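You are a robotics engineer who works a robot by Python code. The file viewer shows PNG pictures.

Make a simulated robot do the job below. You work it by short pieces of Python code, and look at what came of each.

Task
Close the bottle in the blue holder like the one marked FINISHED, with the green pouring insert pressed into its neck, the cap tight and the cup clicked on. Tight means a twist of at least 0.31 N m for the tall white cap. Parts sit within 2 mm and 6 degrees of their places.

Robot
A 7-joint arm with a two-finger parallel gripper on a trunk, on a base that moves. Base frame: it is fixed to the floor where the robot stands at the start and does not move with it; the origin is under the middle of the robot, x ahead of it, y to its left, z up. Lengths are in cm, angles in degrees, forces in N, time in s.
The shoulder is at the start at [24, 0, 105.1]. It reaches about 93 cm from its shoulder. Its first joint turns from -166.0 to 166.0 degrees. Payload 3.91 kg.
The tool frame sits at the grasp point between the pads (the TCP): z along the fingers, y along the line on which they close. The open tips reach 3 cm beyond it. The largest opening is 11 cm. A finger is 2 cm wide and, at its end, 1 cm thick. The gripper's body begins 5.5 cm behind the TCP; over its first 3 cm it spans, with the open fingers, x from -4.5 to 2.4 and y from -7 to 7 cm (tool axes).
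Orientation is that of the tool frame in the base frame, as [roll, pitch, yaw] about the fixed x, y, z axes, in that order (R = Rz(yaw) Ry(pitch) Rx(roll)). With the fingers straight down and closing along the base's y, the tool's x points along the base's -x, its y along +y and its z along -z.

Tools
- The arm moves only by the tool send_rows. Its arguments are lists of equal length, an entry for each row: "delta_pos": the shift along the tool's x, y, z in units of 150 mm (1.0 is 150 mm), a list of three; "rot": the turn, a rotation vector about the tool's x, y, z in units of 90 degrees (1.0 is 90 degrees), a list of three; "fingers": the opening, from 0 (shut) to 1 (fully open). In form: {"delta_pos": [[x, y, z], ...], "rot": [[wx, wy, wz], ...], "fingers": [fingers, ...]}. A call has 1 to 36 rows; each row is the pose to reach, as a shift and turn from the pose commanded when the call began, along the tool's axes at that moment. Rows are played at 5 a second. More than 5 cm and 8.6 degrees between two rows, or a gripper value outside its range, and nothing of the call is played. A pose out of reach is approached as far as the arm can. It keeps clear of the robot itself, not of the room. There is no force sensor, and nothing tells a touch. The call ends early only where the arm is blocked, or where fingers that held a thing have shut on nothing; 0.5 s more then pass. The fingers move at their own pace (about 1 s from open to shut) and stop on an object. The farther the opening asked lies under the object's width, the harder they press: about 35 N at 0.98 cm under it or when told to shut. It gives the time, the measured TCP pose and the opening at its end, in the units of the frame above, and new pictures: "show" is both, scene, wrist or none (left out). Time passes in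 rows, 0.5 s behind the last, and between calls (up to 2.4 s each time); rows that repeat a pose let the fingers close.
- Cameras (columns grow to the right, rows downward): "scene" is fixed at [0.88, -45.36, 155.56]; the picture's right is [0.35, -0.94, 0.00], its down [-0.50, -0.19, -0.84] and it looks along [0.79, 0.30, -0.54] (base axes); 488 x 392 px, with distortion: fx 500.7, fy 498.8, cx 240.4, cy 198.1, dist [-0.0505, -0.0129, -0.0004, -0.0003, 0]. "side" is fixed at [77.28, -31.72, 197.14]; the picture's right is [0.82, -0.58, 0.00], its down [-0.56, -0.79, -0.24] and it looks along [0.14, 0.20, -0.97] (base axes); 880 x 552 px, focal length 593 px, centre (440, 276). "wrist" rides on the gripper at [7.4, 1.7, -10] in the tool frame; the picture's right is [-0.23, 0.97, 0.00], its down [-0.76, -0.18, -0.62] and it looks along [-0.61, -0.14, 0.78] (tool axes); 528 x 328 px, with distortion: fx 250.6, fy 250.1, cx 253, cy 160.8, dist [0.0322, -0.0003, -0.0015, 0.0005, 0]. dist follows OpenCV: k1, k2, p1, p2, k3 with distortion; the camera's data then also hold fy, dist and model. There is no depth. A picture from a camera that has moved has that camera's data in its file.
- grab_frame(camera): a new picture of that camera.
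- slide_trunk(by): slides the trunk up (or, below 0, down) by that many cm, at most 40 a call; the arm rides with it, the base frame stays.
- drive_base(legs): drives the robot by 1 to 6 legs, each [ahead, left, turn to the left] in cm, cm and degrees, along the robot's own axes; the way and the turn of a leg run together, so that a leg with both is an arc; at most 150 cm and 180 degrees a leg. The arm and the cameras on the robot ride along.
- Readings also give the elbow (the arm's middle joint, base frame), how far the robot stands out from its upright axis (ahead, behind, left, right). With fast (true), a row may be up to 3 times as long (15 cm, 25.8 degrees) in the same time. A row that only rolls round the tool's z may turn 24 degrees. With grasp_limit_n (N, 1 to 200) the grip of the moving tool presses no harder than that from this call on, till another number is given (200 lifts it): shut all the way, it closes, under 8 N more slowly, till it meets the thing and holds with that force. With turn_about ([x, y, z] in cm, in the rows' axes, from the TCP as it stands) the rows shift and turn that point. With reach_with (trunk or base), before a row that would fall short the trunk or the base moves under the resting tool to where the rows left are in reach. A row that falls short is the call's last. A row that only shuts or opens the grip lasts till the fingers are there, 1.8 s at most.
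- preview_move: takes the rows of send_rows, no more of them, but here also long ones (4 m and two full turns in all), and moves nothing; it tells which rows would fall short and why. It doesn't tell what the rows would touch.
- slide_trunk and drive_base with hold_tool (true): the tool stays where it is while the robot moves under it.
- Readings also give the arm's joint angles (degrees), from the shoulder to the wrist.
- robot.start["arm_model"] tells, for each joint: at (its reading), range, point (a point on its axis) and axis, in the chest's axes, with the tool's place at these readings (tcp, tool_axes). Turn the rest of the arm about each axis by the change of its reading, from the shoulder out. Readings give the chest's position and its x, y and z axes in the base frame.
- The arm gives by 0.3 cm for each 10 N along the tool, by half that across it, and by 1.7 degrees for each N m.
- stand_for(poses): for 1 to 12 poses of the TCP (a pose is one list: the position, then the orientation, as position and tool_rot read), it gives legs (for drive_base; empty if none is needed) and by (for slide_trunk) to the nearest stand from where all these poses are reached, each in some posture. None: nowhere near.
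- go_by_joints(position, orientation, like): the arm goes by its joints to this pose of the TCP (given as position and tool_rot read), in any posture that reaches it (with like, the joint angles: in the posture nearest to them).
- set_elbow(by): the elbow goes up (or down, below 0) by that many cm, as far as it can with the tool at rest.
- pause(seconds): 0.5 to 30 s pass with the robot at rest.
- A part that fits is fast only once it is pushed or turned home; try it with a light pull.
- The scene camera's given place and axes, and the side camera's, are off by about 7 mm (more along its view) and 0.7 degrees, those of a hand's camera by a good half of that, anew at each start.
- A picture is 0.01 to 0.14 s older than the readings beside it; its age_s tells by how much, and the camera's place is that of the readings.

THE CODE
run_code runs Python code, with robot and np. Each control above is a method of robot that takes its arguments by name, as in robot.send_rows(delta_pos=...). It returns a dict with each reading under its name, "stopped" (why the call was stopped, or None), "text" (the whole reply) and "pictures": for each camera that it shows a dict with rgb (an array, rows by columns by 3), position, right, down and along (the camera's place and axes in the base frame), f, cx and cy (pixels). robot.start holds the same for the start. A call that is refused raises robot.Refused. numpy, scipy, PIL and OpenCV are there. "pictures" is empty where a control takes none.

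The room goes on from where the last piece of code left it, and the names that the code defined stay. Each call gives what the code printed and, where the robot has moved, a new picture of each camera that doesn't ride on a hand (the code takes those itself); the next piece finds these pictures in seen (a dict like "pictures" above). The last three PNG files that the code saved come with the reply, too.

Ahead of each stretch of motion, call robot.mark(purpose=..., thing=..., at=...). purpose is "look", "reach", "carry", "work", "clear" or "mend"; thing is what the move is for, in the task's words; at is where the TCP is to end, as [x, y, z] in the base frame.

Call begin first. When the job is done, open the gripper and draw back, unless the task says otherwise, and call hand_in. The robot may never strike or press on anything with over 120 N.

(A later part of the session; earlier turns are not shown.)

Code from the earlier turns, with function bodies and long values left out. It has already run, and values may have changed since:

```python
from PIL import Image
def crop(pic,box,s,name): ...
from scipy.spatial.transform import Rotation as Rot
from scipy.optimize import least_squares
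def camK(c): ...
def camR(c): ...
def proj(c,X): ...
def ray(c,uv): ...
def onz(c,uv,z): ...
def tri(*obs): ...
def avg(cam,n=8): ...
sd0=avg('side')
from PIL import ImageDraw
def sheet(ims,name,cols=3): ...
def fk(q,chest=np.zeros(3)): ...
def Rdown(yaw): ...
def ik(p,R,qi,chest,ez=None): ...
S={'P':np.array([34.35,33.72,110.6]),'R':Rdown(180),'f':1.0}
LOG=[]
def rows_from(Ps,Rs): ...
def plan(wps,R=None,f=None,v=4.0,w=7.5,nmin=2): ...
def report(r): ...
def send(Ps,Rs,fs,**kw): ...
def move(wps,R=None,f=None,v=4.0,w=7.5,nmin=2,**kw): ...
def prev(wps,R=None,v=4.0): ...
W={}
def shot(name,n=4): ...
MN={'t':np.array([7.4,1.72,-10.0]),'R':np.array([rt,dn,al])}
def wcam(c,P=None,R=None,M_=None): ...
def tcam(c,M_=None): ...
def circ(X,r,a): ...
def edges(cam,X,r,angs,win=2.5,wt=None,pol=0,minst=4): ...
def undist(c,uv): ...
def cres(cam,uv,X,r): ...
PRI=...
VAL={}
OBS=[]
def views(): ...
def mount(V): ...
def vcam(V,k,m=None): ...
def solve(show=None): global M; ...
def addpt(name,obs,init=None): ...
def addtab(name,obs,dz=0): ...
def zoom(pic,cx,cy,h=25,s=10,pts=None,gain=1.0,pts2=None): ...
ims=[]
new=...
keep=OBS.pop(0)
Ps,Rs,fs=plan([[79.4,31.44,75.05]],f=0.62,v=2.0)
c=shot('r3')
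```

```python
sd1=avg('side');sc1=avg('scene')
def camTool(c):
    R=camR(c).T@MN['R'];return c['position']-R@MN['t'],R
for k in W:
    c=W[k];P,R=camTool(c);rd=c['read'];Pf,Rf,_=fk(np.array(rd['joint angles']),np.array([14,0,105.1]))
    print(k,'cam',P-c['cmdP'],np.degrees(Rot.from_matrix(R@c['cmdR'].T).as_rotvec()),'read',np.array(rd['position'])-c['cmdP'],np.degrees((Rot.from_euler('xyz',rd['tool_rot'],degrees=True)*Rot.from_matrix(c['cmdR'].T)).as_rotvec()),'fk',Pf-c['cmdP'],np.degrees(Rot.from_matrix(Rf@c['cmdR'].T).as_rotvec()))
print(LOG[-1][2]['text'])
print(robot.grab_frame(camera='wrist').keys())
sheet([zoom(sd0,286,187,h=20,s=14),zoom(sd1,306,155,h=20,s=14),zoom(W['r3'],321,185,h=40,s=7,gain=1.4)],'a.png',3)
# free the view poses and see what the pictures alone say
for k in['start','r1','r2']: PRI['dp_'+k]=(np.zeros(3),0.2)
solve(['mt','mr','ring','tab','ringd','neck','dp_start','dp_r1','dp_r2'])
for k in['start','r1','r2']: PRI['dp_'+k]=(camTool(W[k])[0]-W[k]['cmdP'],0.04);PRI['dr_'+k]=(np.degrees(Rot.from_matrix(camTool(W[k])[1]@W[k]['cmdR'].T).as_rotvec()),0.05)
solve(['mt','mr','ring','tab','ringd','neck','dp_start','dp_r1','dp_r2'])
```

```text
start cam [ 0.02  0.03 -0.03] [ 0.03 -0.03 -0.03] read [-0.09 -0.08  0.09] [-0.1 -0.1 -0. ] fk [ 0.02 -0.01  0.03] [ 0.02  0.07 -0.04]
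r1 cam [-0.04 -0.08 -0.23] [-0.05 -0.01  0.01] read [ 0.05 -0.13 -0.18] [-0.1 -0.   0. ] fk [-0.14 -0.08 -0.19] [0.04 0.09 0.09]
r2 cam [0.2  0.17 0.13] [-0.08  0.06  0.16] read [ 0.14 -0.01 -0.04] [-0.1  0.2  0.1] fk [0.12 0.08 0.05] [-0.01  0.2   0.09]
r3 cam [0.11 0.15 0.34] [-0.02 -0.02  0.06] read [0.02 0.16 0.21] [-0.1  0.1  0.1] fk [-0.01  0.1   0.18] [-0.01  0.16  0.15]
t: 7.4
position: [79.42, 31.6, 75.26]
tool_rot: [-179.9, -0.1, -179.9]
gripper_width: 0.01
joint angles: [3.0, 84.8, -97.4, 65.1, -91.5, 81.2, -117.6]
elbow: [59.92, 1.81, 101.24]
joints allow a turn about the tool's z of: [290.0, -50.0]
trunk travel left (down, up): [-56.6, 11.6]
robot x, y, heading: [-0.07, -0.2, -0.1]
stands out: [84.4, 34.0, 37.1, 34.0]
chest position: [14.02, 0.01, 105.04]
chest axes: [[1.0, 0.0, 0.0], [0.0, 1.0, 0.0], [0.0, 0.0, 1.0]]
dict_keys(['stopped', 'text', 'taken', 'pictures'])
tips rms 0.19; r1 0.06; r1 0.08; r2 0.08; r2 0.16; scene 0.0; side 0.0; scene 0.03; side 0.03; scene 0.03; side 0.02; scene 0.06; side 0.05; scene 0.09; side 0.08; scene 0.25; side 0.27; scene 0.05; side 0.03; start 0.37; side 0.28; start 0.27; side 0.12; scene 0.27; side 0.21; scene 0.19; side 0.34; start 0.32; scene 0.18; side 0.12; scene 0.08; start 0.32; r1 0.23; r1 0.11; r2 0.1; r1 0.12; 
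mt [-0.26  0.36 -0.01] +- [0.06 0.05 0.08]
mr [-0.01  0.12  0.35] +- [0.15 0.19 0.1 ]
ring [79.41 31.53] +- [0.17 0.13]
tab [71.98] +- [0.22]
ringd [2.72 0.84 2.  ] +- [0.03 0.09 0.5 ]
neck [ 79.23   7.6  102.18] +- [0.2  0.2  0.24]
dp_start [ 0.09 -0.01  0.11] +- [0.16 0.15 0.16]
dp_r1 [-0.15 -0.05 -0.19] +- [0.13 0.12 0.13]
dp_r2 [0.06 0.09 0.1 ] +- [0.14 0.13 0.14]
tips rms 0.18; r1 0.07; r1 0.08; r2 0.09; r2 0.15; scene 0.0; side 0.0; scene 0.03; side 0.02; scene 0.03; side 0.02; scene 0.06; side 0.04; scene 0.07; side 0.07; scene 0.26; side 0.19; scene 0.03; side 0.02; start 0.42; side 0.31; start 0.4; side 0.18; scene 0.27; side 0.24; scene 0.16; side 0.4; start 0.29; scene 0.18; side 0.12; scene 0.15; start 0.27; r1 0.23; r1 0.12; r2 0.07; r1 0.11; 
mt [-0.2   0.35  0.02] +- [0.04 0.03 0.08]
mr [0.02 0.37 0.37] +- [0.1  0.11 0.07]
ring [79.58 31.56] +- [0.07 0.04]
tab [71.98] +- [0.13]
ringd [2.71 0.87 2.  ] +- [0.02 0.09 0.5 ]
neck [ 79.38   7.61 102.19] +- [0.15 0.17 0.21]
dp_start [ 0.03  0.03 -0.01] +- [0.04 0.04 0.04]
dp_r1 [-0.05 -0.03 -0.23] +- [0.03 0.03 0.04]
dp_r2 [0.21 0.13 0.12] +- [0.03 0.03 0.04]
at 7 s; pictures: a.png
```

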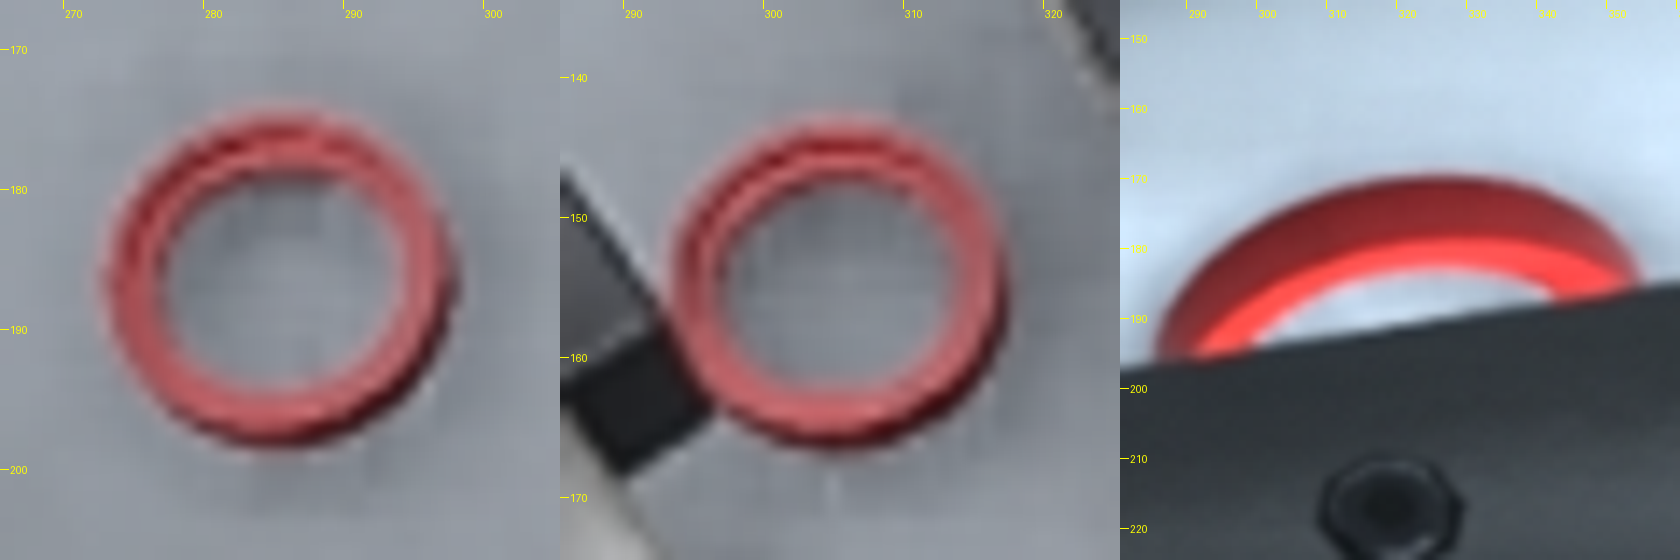

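```python
def posePrior(k,sp=0.05,sr=0.06):
    c=W[k];P,R=camTool(c);rd=c['read']
    dp=[P-c['cmdP'],np.array(rd['position'])-c['cmdP']]
    dr=[np.degrees(Rot.from_matrix(R@c['cmdR'].T).as_rotvec()),np.degrees((Rot.from_euler('xyz',rd['tool_rot'],degrees=True)*Rot.from_matrix(c['cmdR'].T)).as_rotvec())]
    if 'stand' not in c:
        Pf,Rf,_=fk(np.array(rd['joint angles']),np.array([14.05,0,105.1]))
        dp.append(Pf-c['cmdP']);dr.append(np.degrees(Rot.from_matrix(Rf@c['cmdR'].T).as_rotvec())-[0.05,0.1,0.03])
    PRI['dp_'+k]=(np.mean(dp,0),sp);PRI['dr_'+k]=(np.mean(dr,0),sr)
    print(k,'dev',np.array(dp).round(2).tolist(),'->',PRI['dp_'+k][0],PRI['dr_'+k][0])
for k in W: posePrior(k)
solve(['mt','mr','ring','tab','ringd','neck'])
def fcam(name,pic):
    d=vcam(VAL,name);d['rgb']=pic['rgb'];return d
tab=VAL['tab'][0];rr,rh=VAL['ringd'][:2]
X2=onz(vcam(VAL,'side'),(305.0,154.0),tab+rh);print(X2)
PRI['ring2']=(X2[:2],5)
top=lambda n:(lambda V:(np.r_[V[n],V['tab'][0]+V['ringd'][1]],V['ringd'][0]))
bot=lambda n:(lambda V:(np.r_[V[n],V['tab'][0]],V['ringd'][0]))
ims=[]
for n,pic,X in[('ring',sd0,np.r_[VAL['ring'],tab+rh]),('ring2',sd1,X2)]:
    cam=fcam('side',pic)
    e1=edges(cam,X,rr,np.arange(10,125,8),win=1.5,wt=(0,.5,.5),pol=1);e2=edges(cam,X-[0,0,rh],rr,np.arange(205,345,8),win=1.5,wt=(0,.5,.5),pol=1)
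    OBS.extend([('side',e1,top(n)),('side',e2,bot(n))]);ims.append(zoom(cam,*proj(cam,X)[0],h=20,s=14,pts2=np.r_[e1,e2]))
VAL['dp_r3'],VAL['dr_r3']=PRI['dp_r3'][0],PRI['dr_r3'][0]
cam=vcam(VAL,'r3')
e2=edges(cam,X2-[0,0,rh],rr,np.arange(125,255,5),win=4,wt=(0,.5,.5),pol=1);e1=edges(cam,X2,rr,np.arange(140,240,5),win=4,wt=(1,0,0),pol=-1)
OBS.extend([('r3',e1,top('ring2')),('r3',e2,bot('ring2'))])
ims.append(zoom(cam,321,185,h=40,s=7,pts2=np.r_[e1,e2],pts=proj(cam,circ(X2-[0,0,rh],rr,np.arange(100,270,10)))))
solve(['mt','mr','ring','ring2','tab','ringd','neck','fin_top','dp_r2','dp_r3'])
sheet(ims,'a.png')
print('bottle front foot',onz(vcam(VAL,'r1'),(288,184.5),VAL['tab'][0]+4.2+0.5))
cam=fcam('side',sd1);P=S['P']
sheet([zoom(cam,262,160,h=60,s=7,pts=proj(cam,circ(P+[0,0,20.5],5,np.arange(0,360,10))),pts2=proj(cam,[P+[x,y,7] for x in(4.5,-2.4) for y in np.arange(-7,7.1,1)])),],'b.png',1)
```

```text
start dev [[0.02, 0.03, -0.03], [-0.09, -0.08, 0.09], [0.07, -0.01, 0.03]] -> [ 0.   -0.02  0.03] [-0.03 -0.05 -0.03]
r1 dev [[-0.04, -0.08, -0.23], [0.05, -0.13, -0.18], [-0.09, -0.08, -0.19]] -> [-0.03 -0.09 -0.2 ] [-0.05 -0.01  0.02]
r2 dev [[0.2, 0.17, 0.13], [0.14, -0.01, -0.04], [0.17, 0.08, 0.05]] -> [0.17 0.08 0.05] [-0.08  0.12  0.1 ]
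r3 dev [[0.11, 0.15, 0.34], [0.02, 0.16, 0.21], [0.04, 0.1, 0.18]] -> [0.05 0.14 0.24] [-0.06  0.05  0.09]
tips rms 0.19; r1 0.06; r1 0.08; r2 0.09; r2 0.16; scene 0.01; side 0.01; scene 0.03; side 0.03; scene 0.03; side 0.02; scene 0.06; side 0.05; scene 0.09; side 0.08; scene 0.25; side 0.24; scene 0.03; side 0.02; start 0.4; side 0.31; start 0.31; side 0.14; scene 0.25; side 0.21; scene 0.17; side 0.39; start 0.29; scene 0.17; side 0.12; scene 0.13; start 0.28; r1 0.21; r1 0.07; r2 0.03; r1 0.14; 
mt [-0.24  0.35  0.  ] +- [0.05 0.03 0.08]
mr [0.03 0.19 0.37] +- [0.11 0.12 0.08]
ring [79.55 31.5 ] +- [0.07 0.05]
tab [71.9] +- [0.13]
ringd [2.72 0.84 2.  ] +- [0.03 0.09 0.5 ]
neck [ 79.35   7.53 102.15] +- [0.15 0.17 0.21]
[87.33 35.52 72.73]
tips rms 0.19; r1 0.12; r1 0.11; r2 0.06; r2 0.12; scene 0.06; side 0.04; scene 0.06; side 0.05; scene 0.01; side 0.01; scene 0.07; side 0.05; scene 0.1; side 0.09; scene 0.3; side 0.14; scene 0.03; side 0.02; start 0.38; side 0.28; start 0.41; side 0.18; scene 0.33; side 0.43; scene 0.17; side 0.39; start 0.26; scene 0.19; side 0.13; scene 0.13; start 0.27; r1 0.38; r1 0.02; r2 0.04; r1 0.1; side 0.12; side 0.18; side 0.17; side 0.22; r3 0.11; r3 0.07; 
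mt [-0.24  0.33 -0.  ] +- [0.04 0.03 0.08]
mr [0.07 0.21 0.41] +- [0.09 0.11 0.07]
ring [79.47 31.53] +- [0.07 0.04]
ring2 [87.22 35.52] +- [0.08 0.04]
tab [71.98] +- [0.12]
ringd [2.69 0.93 2.  ] +- [0.01 0.02 0.5 ]
neck [ 79.3    7.6  102.23] +- [0.15 0.16 0.2 ]
fin_top [ 97.17  32.29 108.99] +- [0.18 0.19 0.21]
dp_r2 [0.17 0.08 0.05] +- [0.04 0.03 0.04]
dp_r3 [0.08 0.11 0.26] +- [0.04 0.04 0.04]
bottle front foot [94.46 32.57 76.68]
at 7 s; pictures: a.png, b.png
```

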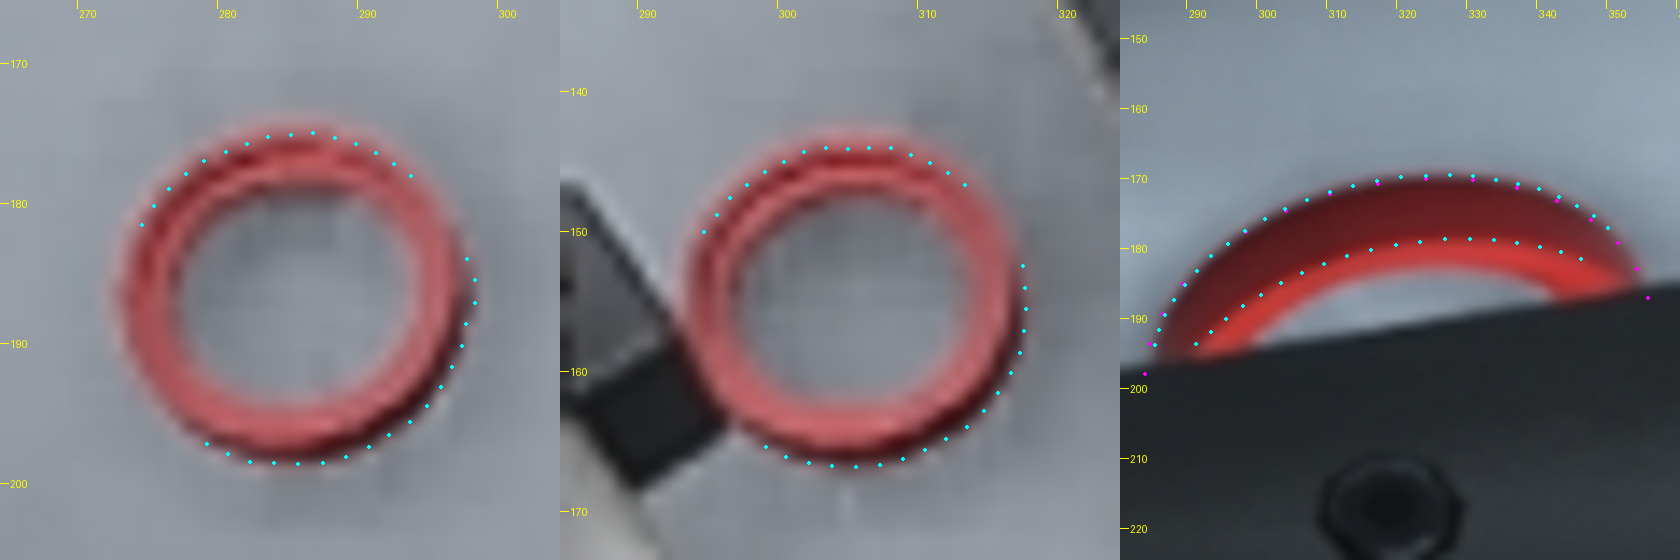

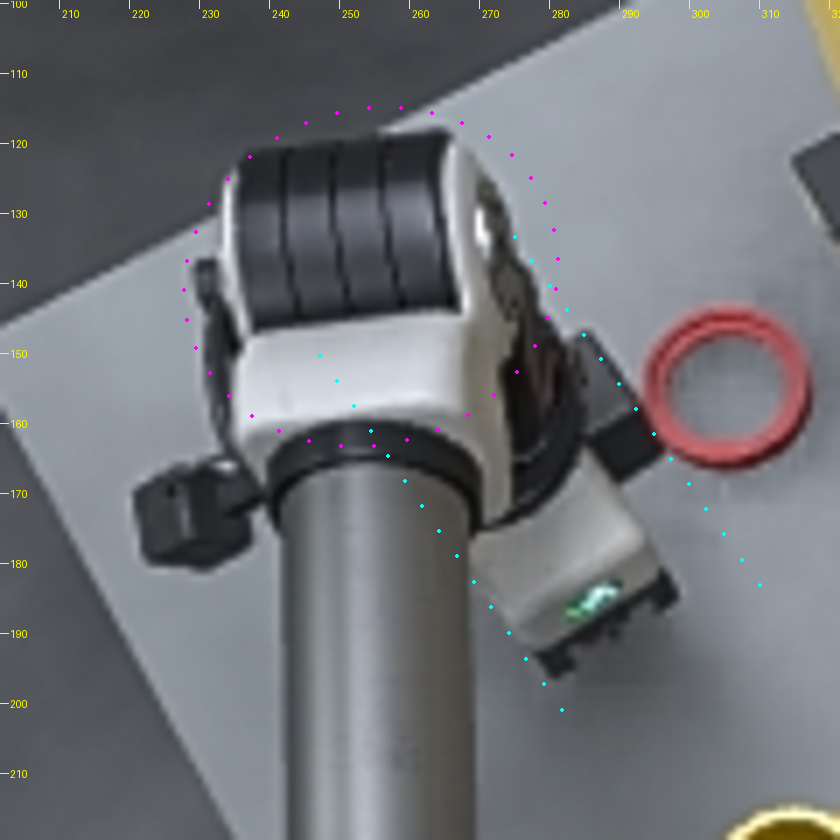

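```python
cam=fcam('side',sd1);img=sd1['rgb'];ye=(img[...,0]+img[...,1])/2-img[...,2]
for v in range(74,152,7):
    us=np.where(ye[v,300:360]>35)[0]
    if len(us):
        o,d=ray(cam,(300+us[0]-0.5,v));print(v,300+us[0],o+d*(35.5-o[1])/d[1])
prev([[80.5,32,77.3],[85.5,34.6,77.6],[87.1,35.45,77]],v=2.5)
q=np.array(LOG[-1][2]['joint angles'])
q2,e=ik(np.array([87.2,35.5,75]),Rdown(180),q,np.array([14,0,105.1]));print(q2,e,fk(q2,np.array([14,0,105.1]))[2])
prev([[80.5,32,77.3],[85.5,34.6,77.6],[87.2,35.5,77],[87.2,35.5,74.8]],v=2.5)
```

```text
74 311 [94.91 35.5  97.86]
81 310 [94.25 35.5  96.12]
88 312 [94.13 35.5  93.82]
95 315 [94.2  35.5  91.24]
102 318 [94.27 35.5  88.56]
109 321 [94.35 35.5  85.75]
116 323 [94.22 35.5  83.02]
123 325 [94.08 35.5  80.17]
130 329 [94.37 35.5  76.74]
137 333 [94.68 35.5  73.12]
144 337 [95.   35.5  69.31]
151 343 [95.81 35.5  64.73]
7 would fall short: row 7 (row 7: the arm is stretched; short by 0.6 cm and 0.0 degrees; the last pose is in reach with the trunk moved by -5.0 cm; with reach_with the robot looks for a place from which the rows are in reach)
[ -23.68   82.79  -93.83   11.2   -87.68   81.93 -145.03] 0.6029894231619437 [[ 24.     0.   115.1 ]
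 [ 24.     0.   105.1 ]
 [ 33.81   4.3  103.74]
 [ 55.27  17.55 100.34]
 [ 66.66  21.22  98.92]
 [ 86.53  35.11  95.59]
 [ 86.55  35.13  88.59]]
8 would fall short: row 6, 7, 8 (row 6: the arm is stretched; short by 0.6 cm and 0.0 degrees; the last pose is in reach with the trunk moved by -10.0 cm; with reach_with the robot looks for a place from which the rows are in reach)
at 7 s; pictures: scene, side
```

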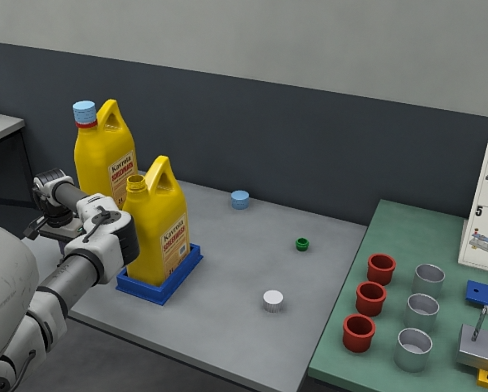

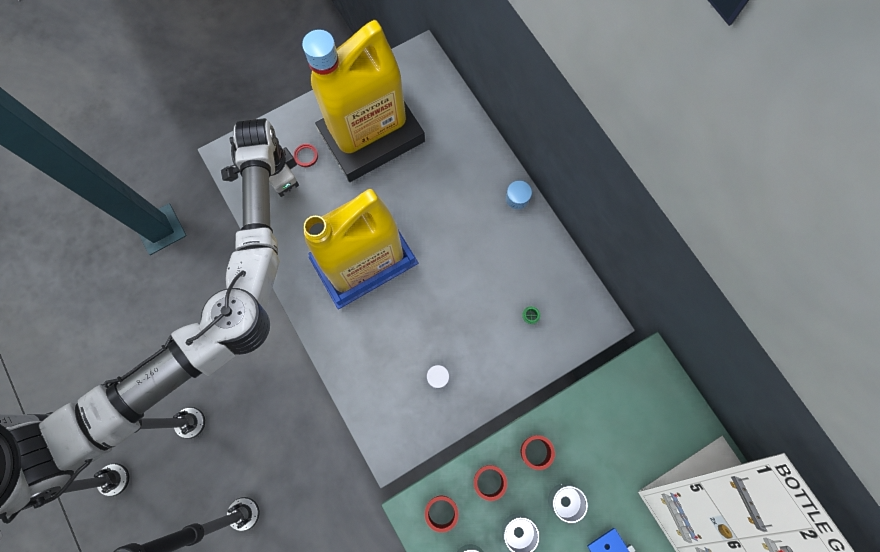

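```python
robot.mark(purpose='mend',thing='red ring',at=[87.2,35.5,75.05])
r=move([[81.2,31.44,78.2]],f=0.68,v=2.5)
pb=np.array(r['position']);cb=avg('wrist',1)
r=robot.drive_base(legs=[[4,4,0]]);print(r['text'])
print({a:b for a,b in r['pictures']['scene'].items() if a!='rgb'})
c=avg('wrist',1);print(camTool(c)[0]-camTool(cb)[0],np.array(r['position'])-pb)
crop(c,(0,0,528,328),2,'a.png')
```

```text
t 8.5 stopped None | cmd [81.2  31.44 78.2 ] pos [81.19, 31.46, 78.15] rot [-179.9, -0.2, -179.9] w 7.49 
   q [1.6, 86.9, -95.8, 60.7, -89.7, 83.5, -120.8] elbow [59.94, 2.31, 102.65] chest [14.02, 0.0, 105.04]
t: 9.8
position: [85.18, 35.63, 78.2]
tool_rot: [-179.9, -0.2, -179.9]
gripper_width: 7.49
joint angles: [1.6, 86.9, -95.8, 60.7, -89.7, 83.5, -120.8]
elbow: [63.76, 6.59, 102.7]
trunk travel left (down, up): [-56.5, 11.7]
robot x, y, heading: [4.15, 4.12, 0.1]
stands out: [86.3, 34.0, 37.1, 34.0]
chest position: [18.08, 4.18, 105.11]
chest axes: [[1.0, 0.0001, -0.0002], [-0.0001, 1.0, -0.0001], [0.0002, 0.0001, 1.0]]
{'position': array([  0.88, -45.36, 155.56]), 'right': array([ 0.35, -0.94,  0.  ]), 'down': array([-0.5 , -0.19, -0.84]), 'along': array([ 0.79,  0.3 , -0.54]), 'f': 500.7, 'cx': 240.4, 'cy': 198.1, 'fy': 498.8, 'dist': array([-0.05, -0.01, -0.  , -0.  ,  0.  ]), 'model': 'radial', 'age_s': 0.073}
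[3.92 4.1  0.04] [3.99 4.17 0.05]
at 10 s; pictures: scene, side, a.png
```

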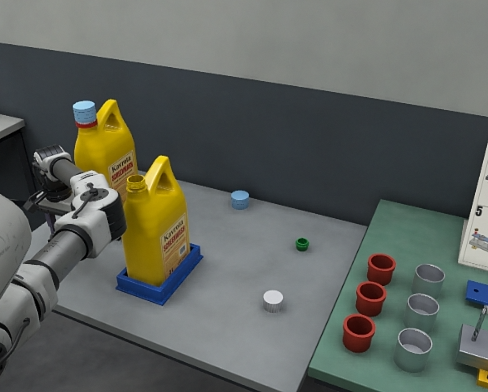

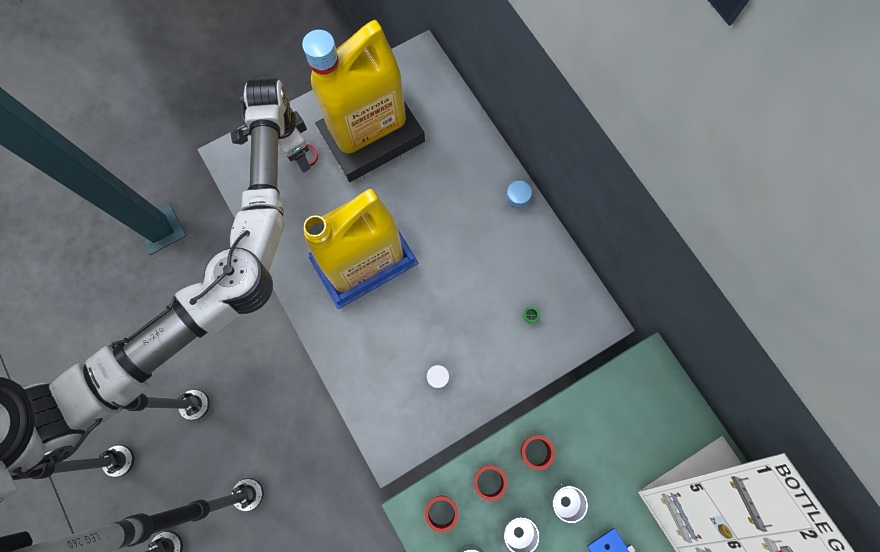

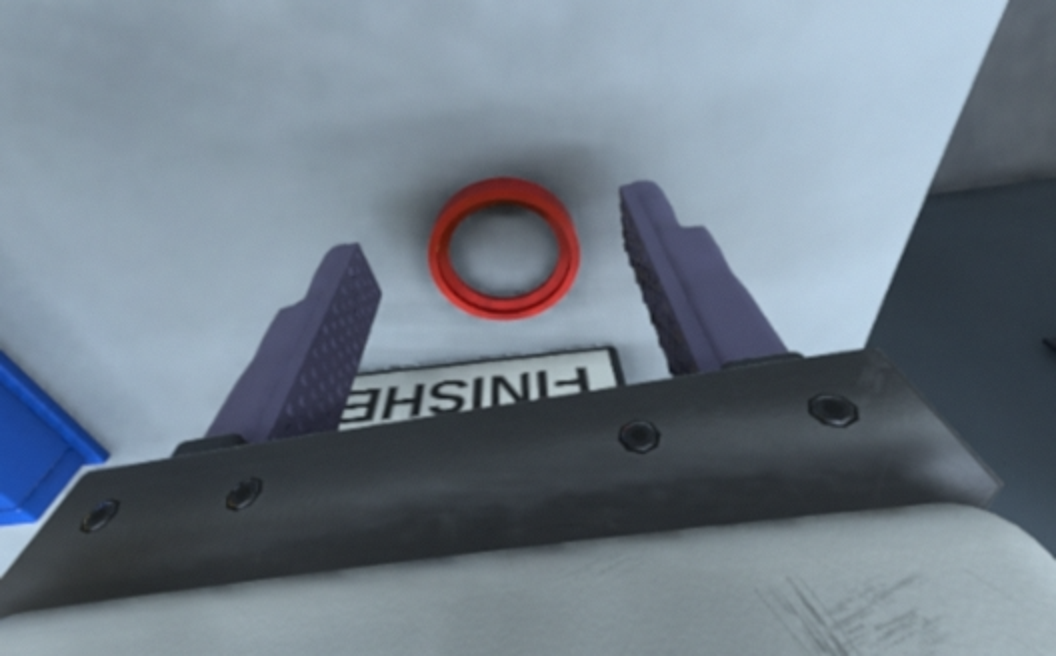

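```python
S['P']=S['P']+[4.03,4.14,0];LOG.append((S['P'].copy(),S['R'].copy(),r))
CH={'p':np.array([18.08,4.15,105.1]),'R':np.eye(3)}
def posePrior(k,sp=0.05,sr=0.06):
    c=W[k];P,R=camTool(c);rd=c['read']
    Pf,Rf,_=fk(np.array(rd['joint angles']));Pf=CH['R']@Pf+CH['p'];Rf=CH['R']@Rf
    dp=[P-c['cmdP'],np.array(rd['position'])-c['cmdP'],Pf-c['cmdP']]
    dr=[np.degrees(Rot.from_matrix(R@c['cmdR'].T).as_rotvec()),np.degrees((Rot.from_euler('xyz',rd['tool_rot'],degrees=True)*Rot.from_matrix(c['cmdR'].T)).as_rotvec()),np.degrees(Rot.from_matrix(Rf@c['cmdR'].T).as_rotvec())-[0.05,0.1,0.03]]
    PRI['dp_'+k]=(np.mean(dp,0),sp);PRI['dr_'+k]=(np.mean(dr,0),sr);VAL['dp_'+k]=np.mean(dp,0);VAL['dr_'+k]=np.mean(dr,0)
    print(k,'dev',np.array(dp).round(2).tolist(),'->',PRI['dp_'+k][0],PRI['dr_'+k][0],'true',c['cmdP']+PRI['dp_'+k][0])
def shot(name,n=4):
    c=avg('wrist',n);c['cmdP']=S['P'].copy();c['cmdR']=S['R'].copy();c['read']=LOG[-1][2];W[name]=c;posePrior(name);return c
shot('r4');cam=vcam(VAL,'r4');tab=VAL['tab'][0];rr,rh=VAL['ringd'][:2];X=np.r_[VAL['ring2'],tab+rh]
e1=edges(cam,X,rr,np.arange(-100,70,5),win=3,wt=(0,.5,.5),pol=1);e2=edges(cam,X-[0,0,rh],rr,np.arange(110,225,5),win=3,wt=(0,.5,.5),pol=1)
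OBS.extend([('r4',e1,top('ring2')),('r4',e2,bot('ring2'))])
zoom(cam,*proj(cam,X)[0],h=45,s=7,pts2=np.r_[e1,e2],pts=proj(cam,circ(X,rr,np.arange(0,360,10)))).save('a.png')
solve(['mt','mr','ring2','tab','ringd','neck','dp_r4'])
g=np.r_[VAL['ring2'],VAL['tab'][0]+3.1]-[0.05,0.08,0.1]
r=move([[g[0]-0.3,g[1],76.8],g],f=0.62,v=1.5)
c=shot('r5');cam=vcam(VAL,'r5');X=np.r_[VAL['ring2'],tab+rh]
zoom(c,251,122,h=75,s=7,gain=1.5,pts=proj(tcam(c),circ([0,0,2.17],2.7,np.arange(0,360,10))),pts2=proj(tcam(c),circ([0,0,3.1],2.7,np.arange(0,360,10)))).save('b.png')
```

```text
r4 dev [[-0.02, -0.05, 0.03], [-0.05, 0.05, 0.0], [0.1, 0.02, -0.01]] -> [0.01 0.01 0.01] [-0.05  0.12  0.04] true [85.24 35.59 78.21]
tips rms 0.19; r1 0.13; r1 0.12; r2 0.06; r2 0.12; scene 0.05; side 0.03; scene 0.06; side 0.05; scene 0.02; side 0.01; scene 0.07; side 0.05; scene 0.1; side 0.09; scene 0.3; side 0.13; scene 0.03; side 0.02; start 0.39; side 0.28; start 0.4; side 0.18; scene 0.33; side 0.42; scene 0.17; side 0.4; start 0.26; scene 0.19; side 0.13; scene 0.13; start 0.27; r1 0.38; r1 0.02; r2 0.04; r1 0.11; side 0.13; side 0.18; side 0.16; side 0.22; r3 0.11; r3 0.07; r4 0.09; r4 0.09; 
mt [-0.24  0.33 -0.  ] +- [0.04 0.03 0.08]
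mr [0.07 0.21 0.41] +- [0.09 0.11 0.07]
ring2 [87.23 35.51] +- [0.07 0.03]
tab [71.97] +- [0.11]
ringd [2.68 0.94 2.  ] +- [0.01 0.02 0.5 ]
neck [ 79.3    7.6  102.22] +- [0.14 0.16 0.2 ]
dp_r4 [0.   0.03 0.01] +- [0.04 0.03 0.04]
t 10.9 stopped None | cmd [87.18 35.43 74.97] pos [87.23, 35.34, 74.95] rot [-179.9, -0.2, -179.9] w 6.81 
   q [-1.5, 84.2, -96.7, 52.4, -90.3, 81.4, -125.8] elbow [63.7, 8.61, 101.01] chest [18.08, 4.18, 105.12]
r5 dev [[0.16, -0.04, 0.05], [0.05, -0.09, -0.02], [0.08, -0.04, 0.02]] -> [ 0.1  -0.06  0.02] [-0.1   0.18  0.04] true [87.27 35.37 74.99]
at 11 s; pictures: scene, side, a.png, b.png
```

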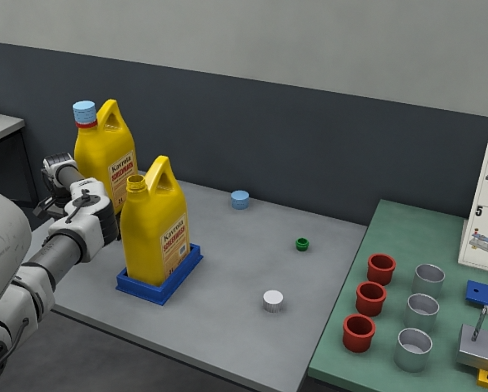

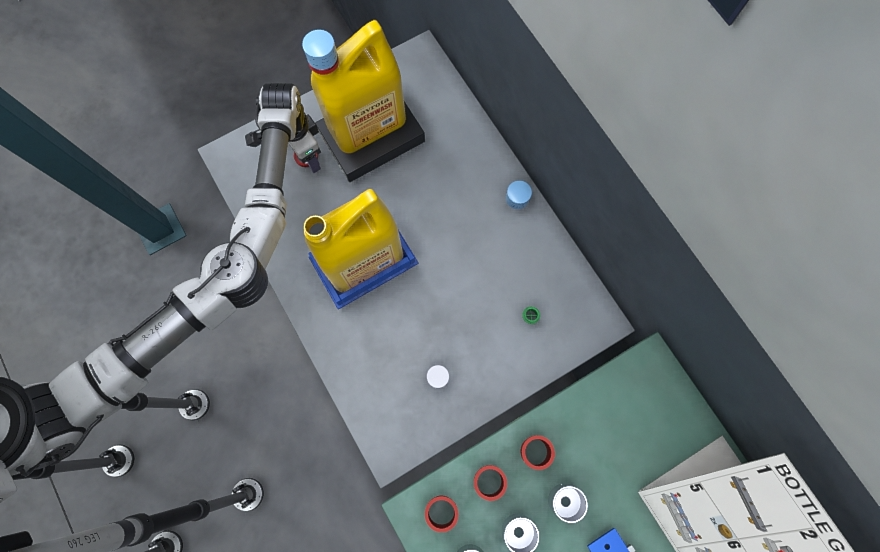

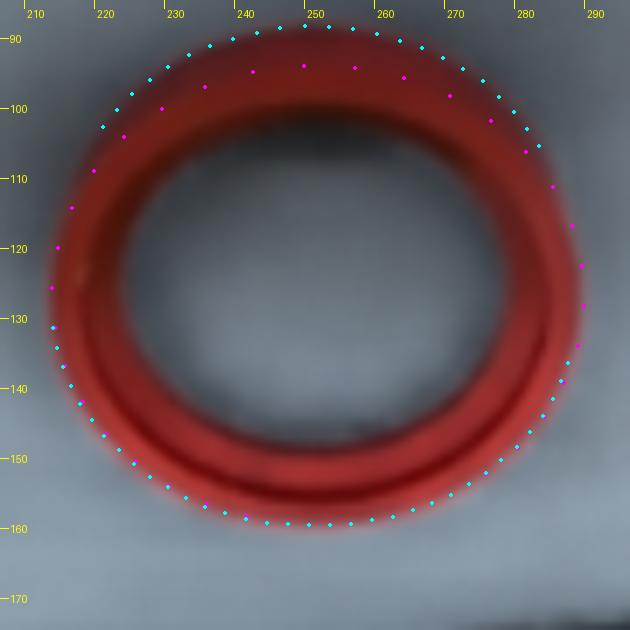

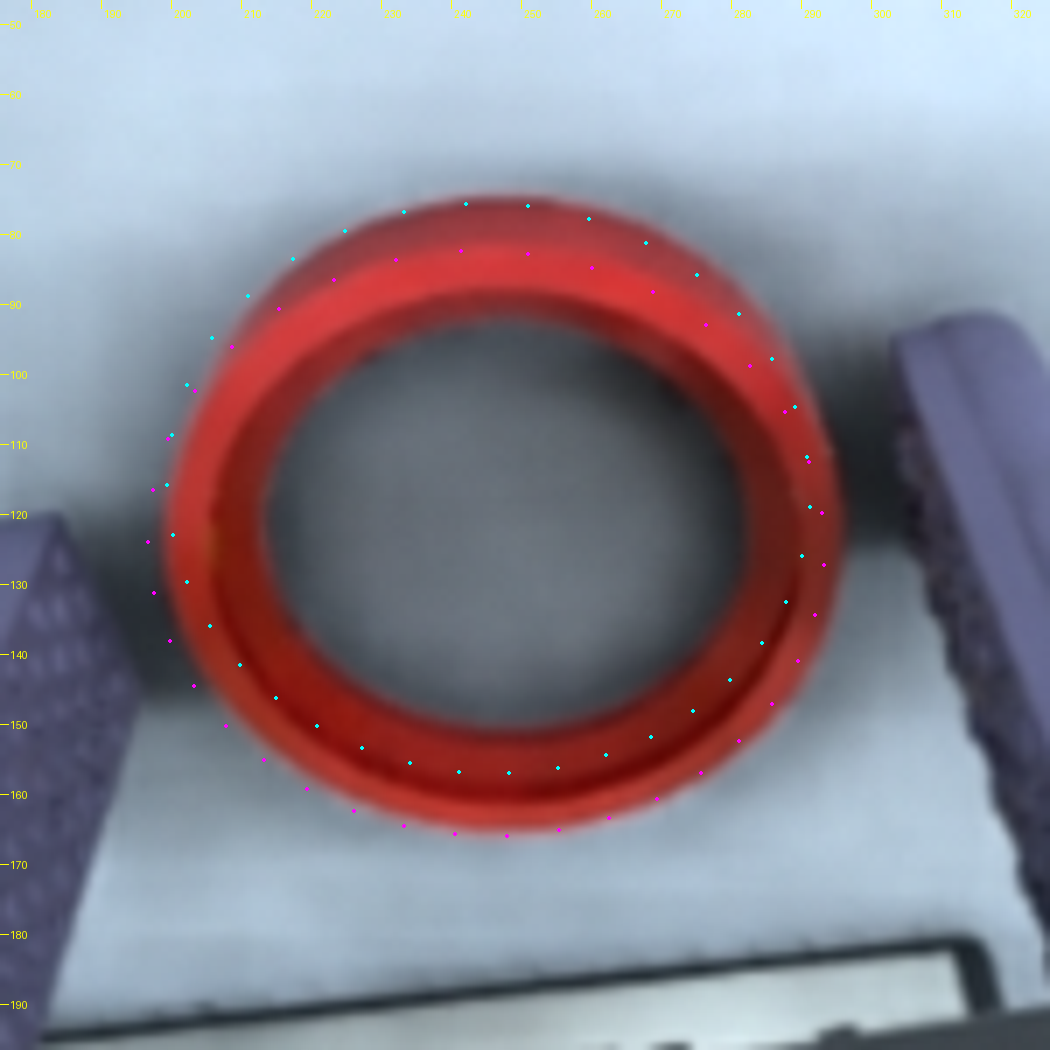

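```python
cam=vcam(VAL,'r5');X=np.r_[VAL['ring2'],tab+rh]
e1=edges(cam,X,rr,np.arange(-100,70,5),win=3,wt=(-.5,.5,.5),pol=1);e2=edges(cam,X-[0,0,rh],rr,np.arange(110,225,5),win=3,wt=(0,.5,.5),pol=1)
OBS.extend([('r5',e1,top('ring2')),('r5',e2,bot('ring2'))])
def grip(f,**kw): return send([S['P']],[S['R']],[f],**kw)
r=grip(0.0,grasp_limit_n=7.5)
c=shot('r6')
zoom(c,251,122,h=75,s=7,gain=1.5,pts=proj(tcam(c),circ([0,0,2.1],2.68,np.arange(0,360,10))),pts2=proj(tcam(c),circ([0,0,3.04],2.68,np.arange(0,360,10)))).save('b.png')
```

```text
t 12.5 stopped None | cmd [87.18 35.43 74.97] pos [87.23, 35.34, 74.96] rot [-179.9, -0.1, -179.9] w 5.35 
   q [-1.4, 84.3, -96.7, 52.6, -90.4, 81.3, -125.7] elbow [63.7, 8.61, 101.01] chest [18.09, 4.19, 105.11]
r6 dev [[0.14, -0.04, 0.07], [0.05, -0.09, -0.01], [0.13, -0.04, 0.12]] -> [ 0.11 -0.05  0.06] [-0.09  0.04  0.04] true [87.28 35.37 75.03]
at 13 s; pictures: scene, side, b.png
```

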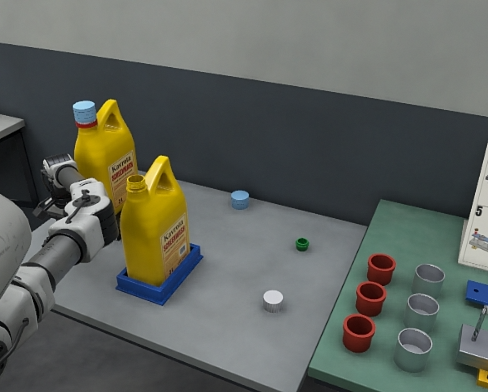

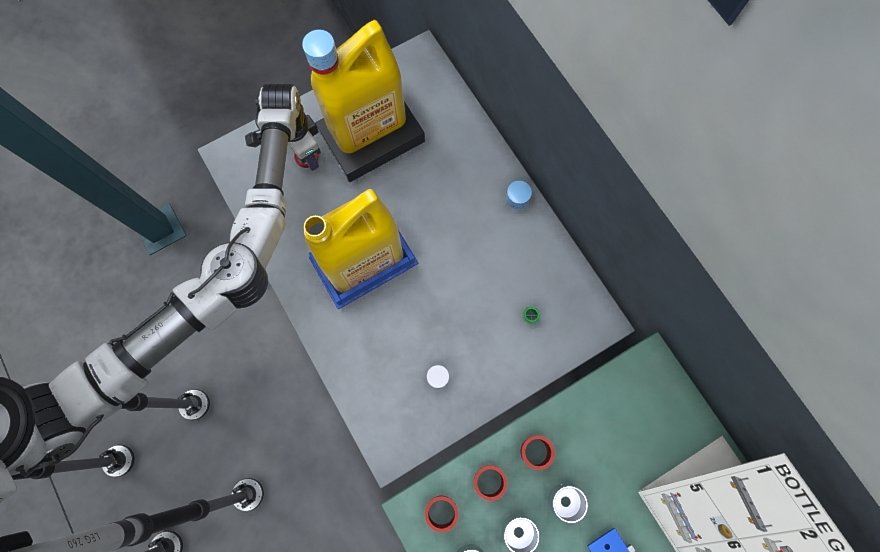

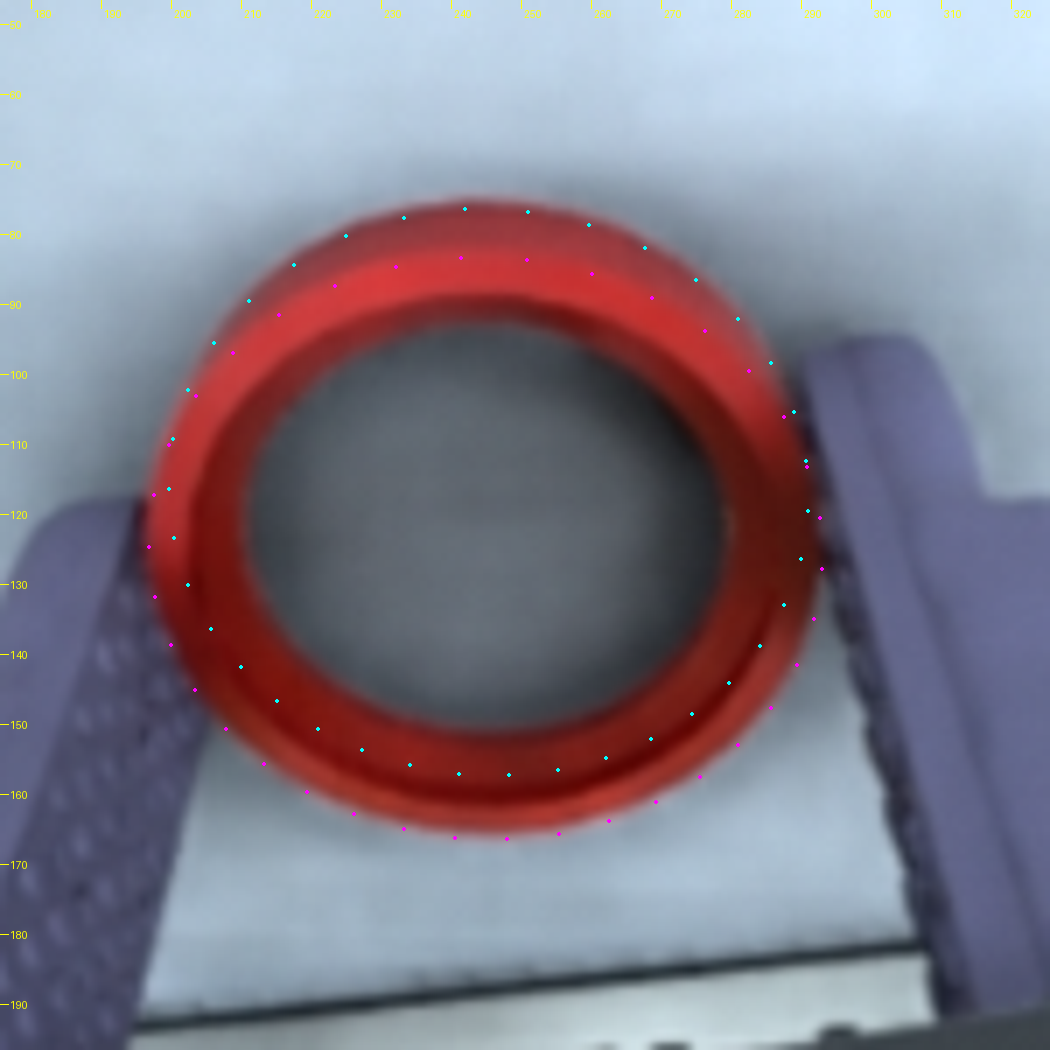

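```python
wp=[[86.3,35.3,79],[82.5,32,97],[80.5,24,109.5],[79.8,15.5,111]]
if 'every row' in prev(wp):
    robot.mark(purpose='carry',thing='red ring',at=[79.3,7.6,103.5])
    r=move(wp)
    c=shot('n1');crop(c,(0,0,528,328),2,'a.png')
    cam=vcam(VAL,'n1');X=VAL['neck']
    zoom(c,*proj(cam,X-[0,0,1])[0],h=50,s=10,pts=proj(cam,circ(X,1.85,np.arange(0,360,15)))).save('b.png')
```

```text
14 every row is in reach
t 15.8 stopped None | cmd [ 79.8  15.5 111. ] pos [80.03, 15.57, 111.05] rot [-179.9, -0.1, -179.9] w 5.35 
   q [31.3, 110.9, -73.3, 80.5, -70.9, 108.9, -124.6] elbow [57.92, -10.31, 118.82] chest [18.09, 4.2, 105.11]
n1 dev [[0.28, 0.01, 0.15], [0.23, 0.07, 0.05], [0.25, 0.14, 0.13]] -> [0.25 0.08 0.11] [-0.04  0.04  0.12] true [ 80.05  15.58 111.11]
at 16 s; pictures: scene, side, a.png, b.png
```

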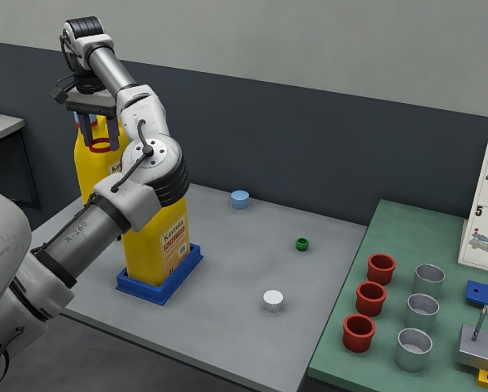

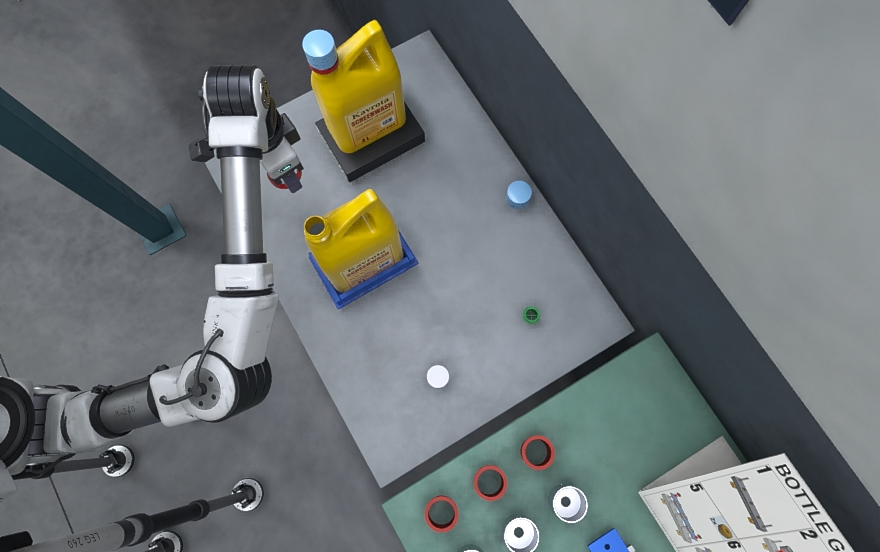

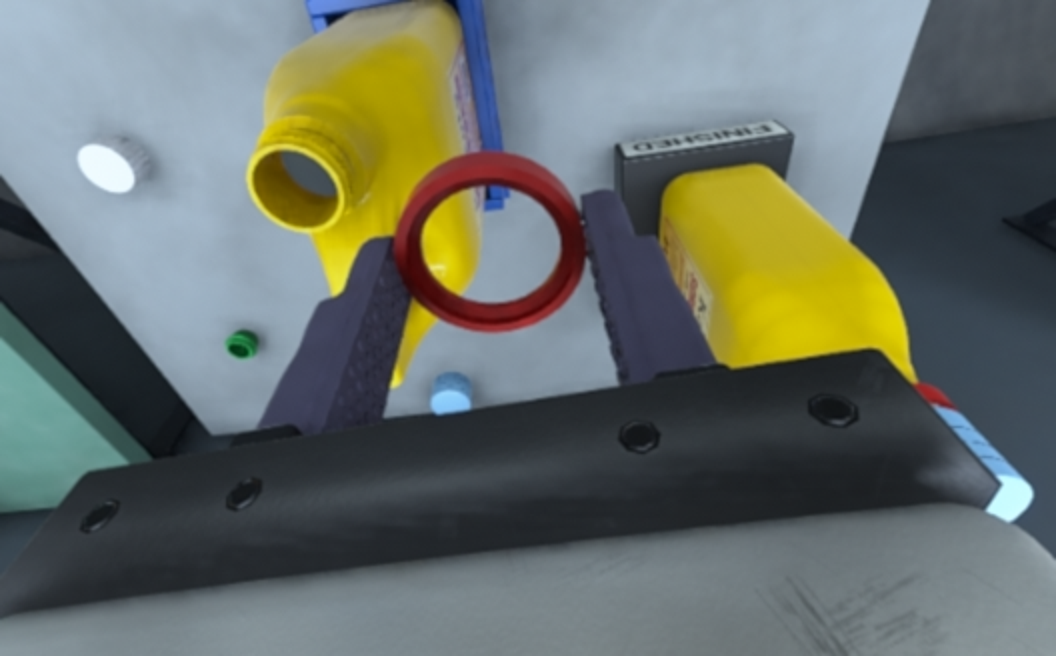

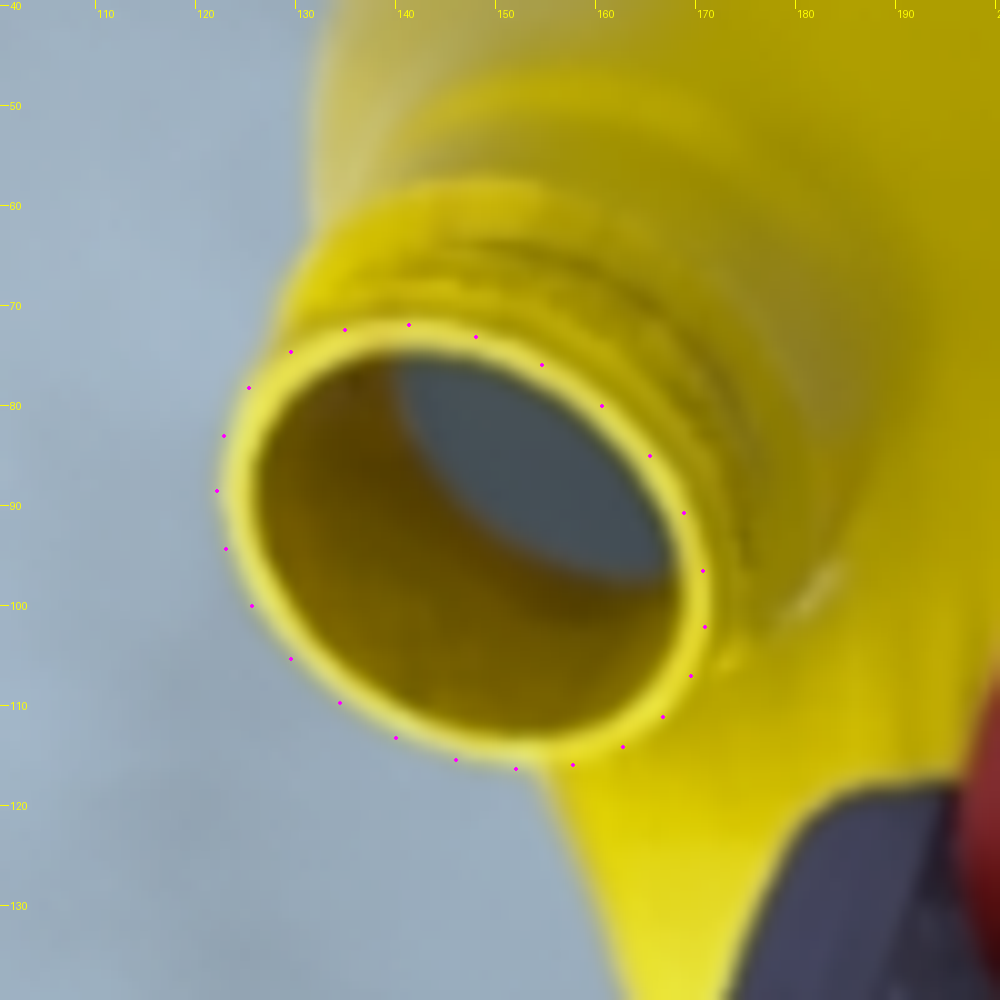

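```python
PRI['neckd']=(np.array([1.57,1.85]),0.3)
LUM=(.5,.5,0)
cam=vcam(VAL,'n1');X=VAL['neck']
e=edges(cam,X,1.57,np.arange(0,360,6),win=2,wt=LUM,pol=1);OBS.append(('n1',e,lambda V:(V['neck'],V['neckd'][0])))
ims=[zoom(cam,*proj(cam,X)[0],h=30,s=7,pts2=e)]
PRI['capd']=(np.array([2.25]),0.3);PRI['cupd']=(np.array([2.65,2.7]),0.3)
for k in['n1','side','scene']:
    cam=vcam(VAL,k)
    e=edges(cam,VAL['cap'],2.25,np.arange(0,360,12),win=2,wt=(.33,.33,.33),pol=-1);OBS.append((k,e,lambda V:(V['cap'],V['capd'][0])))
    ims.append(zoom(cam,*proj(cam,VAL['cap'])[0],h=21,s=10,pts2=e))
cam=vcam(VAL,'n1')
for n,rad in[('ins',1.35),('cup',2.65)]: ims.append(zoom(cam,*proj(cam,VAL[n])[0],h=21,s=10,pts=proj(cam,circ(VAL[n],rad,np.arange(0,360,20)))))
sheet(ims,'a.png')
_s=solve
import io,contextlib
def solve(show=None):
    b=io.StringIO()
    with contextlib.redirect_stdout(b): _s(show)
    L=b.getvalue().split('\n');print('..'+L[0][-150:]);print('\n'.join(L[1:]))
solve(['mt','mr','tab','ringd','neck','neckd','cap','capd','ins','cup','fin_top','dp_n1'])
def inhand(k,rad,zt,h,wt=(-.5,.5,.5),pol=1):
    cam=tcam(W[k])
    e1=edges(cam,[0,0,zt],rad,np.arange(115,270,5),win=3,wt=wt,pol=pol);e2=edges(cam,[0,0,zt+h],rad,np.arange(-45,75,5),win=3,wt=wt,pol=pol)
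    s=least_squares(lambda p:np.r_[cres(cam,e1,p,rad),cres(cam,e2,p+[0,0,h],rad)],[0,0,zt],loss='soft_l1',f_scale=.3);print(k,'in hand',s.x,s.fun.std().round(2));return s.x
inhand('r6',2.68,2.1,.94);inhand('n1',2.68,2.1,.94);inhand('n1',2.68,2.1,.94,wt=(0,.5,.5))
A=np.arange(0,360,12);ft=VAL['fin_top'];nk=VAL['neck'];ims=[]
for k in['scene','side','n1']:
    cam=vcam(VAL,k)
    ims.append(zoom(cam,*proj(cam,ft-[0,0,2.5])[0],h=24 if k!='n1' else 48,s=10 if k!='n1' else 5,pts=proj(cam,np.r_[circ(ft-[0,0,4.9],2.68,A)]),pts2=proj(cam,circ(ft-[0,0,3.7],2.68,A))))
for k in['scene','side','n1']:
    cam=vcam(VAL,k)
    ims.append(zoom(cam,*proj(cam,nk-[0,0,1.5])[0],h=24 if k!='n1' else 48,s=10 if k!='n1' else 5,pts=proj(cam,circ(nk-[0,0,2.0],2.15,A)),pts2=proj(cam,circ(nk-[0,0,3.7],2.4,A))))
sheet(ims,'b.png')
```

```text
..03; r1 0.13; side 0.12; side 0.18; side 0.17; side 0.22; r3 0.11; r3 0.07; r4 0.09; r4 0.08; r5 0.1; r5 0.5; n1 0.07; n1 0.11; side 0.08; scene 0.11; 
mt [-0.24  0.32 -0.  ] +- [0.04 0.03 0.08]
mr [0.11 0.18 0.41] +- [0.08 0.09 0.07]
tab [71.94] +- [0.1]
ringd [2.68 0.94 2.  ] +- [0.01 0.02 0.5 ]
neck [ 79.29   7.65 102.16] +- [0.07 0.06 0.13]
neckd [1.61 1.85] +- [0.01 0.3 ]
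cap [ 82.97 -22.92  74.67] +- [0.1  0.11 0.14]
capd [2.29] +- [0.01]
ins [106.5  -23.72  74.36] +- [0.17 0.14 0.23]
cup [120.67  -0.59  75.57] +- [0.19 0.14 0.26]
fin_top [ 97.18  32.31 108.96] +- [0.13 0.15 0.19]
dp_n1 [0.26 0.07 0.11] +- [0.05 0.05 0.05]

r6 in hand [ 0.04 -0.    2.13] 0.25
n1 in hand [ 0.04 -0.    2.15] 0.5
n1 in hand [ 0.03 -0.    2.15] 0.15
at 16 s; pictures: a.png, b.png
```

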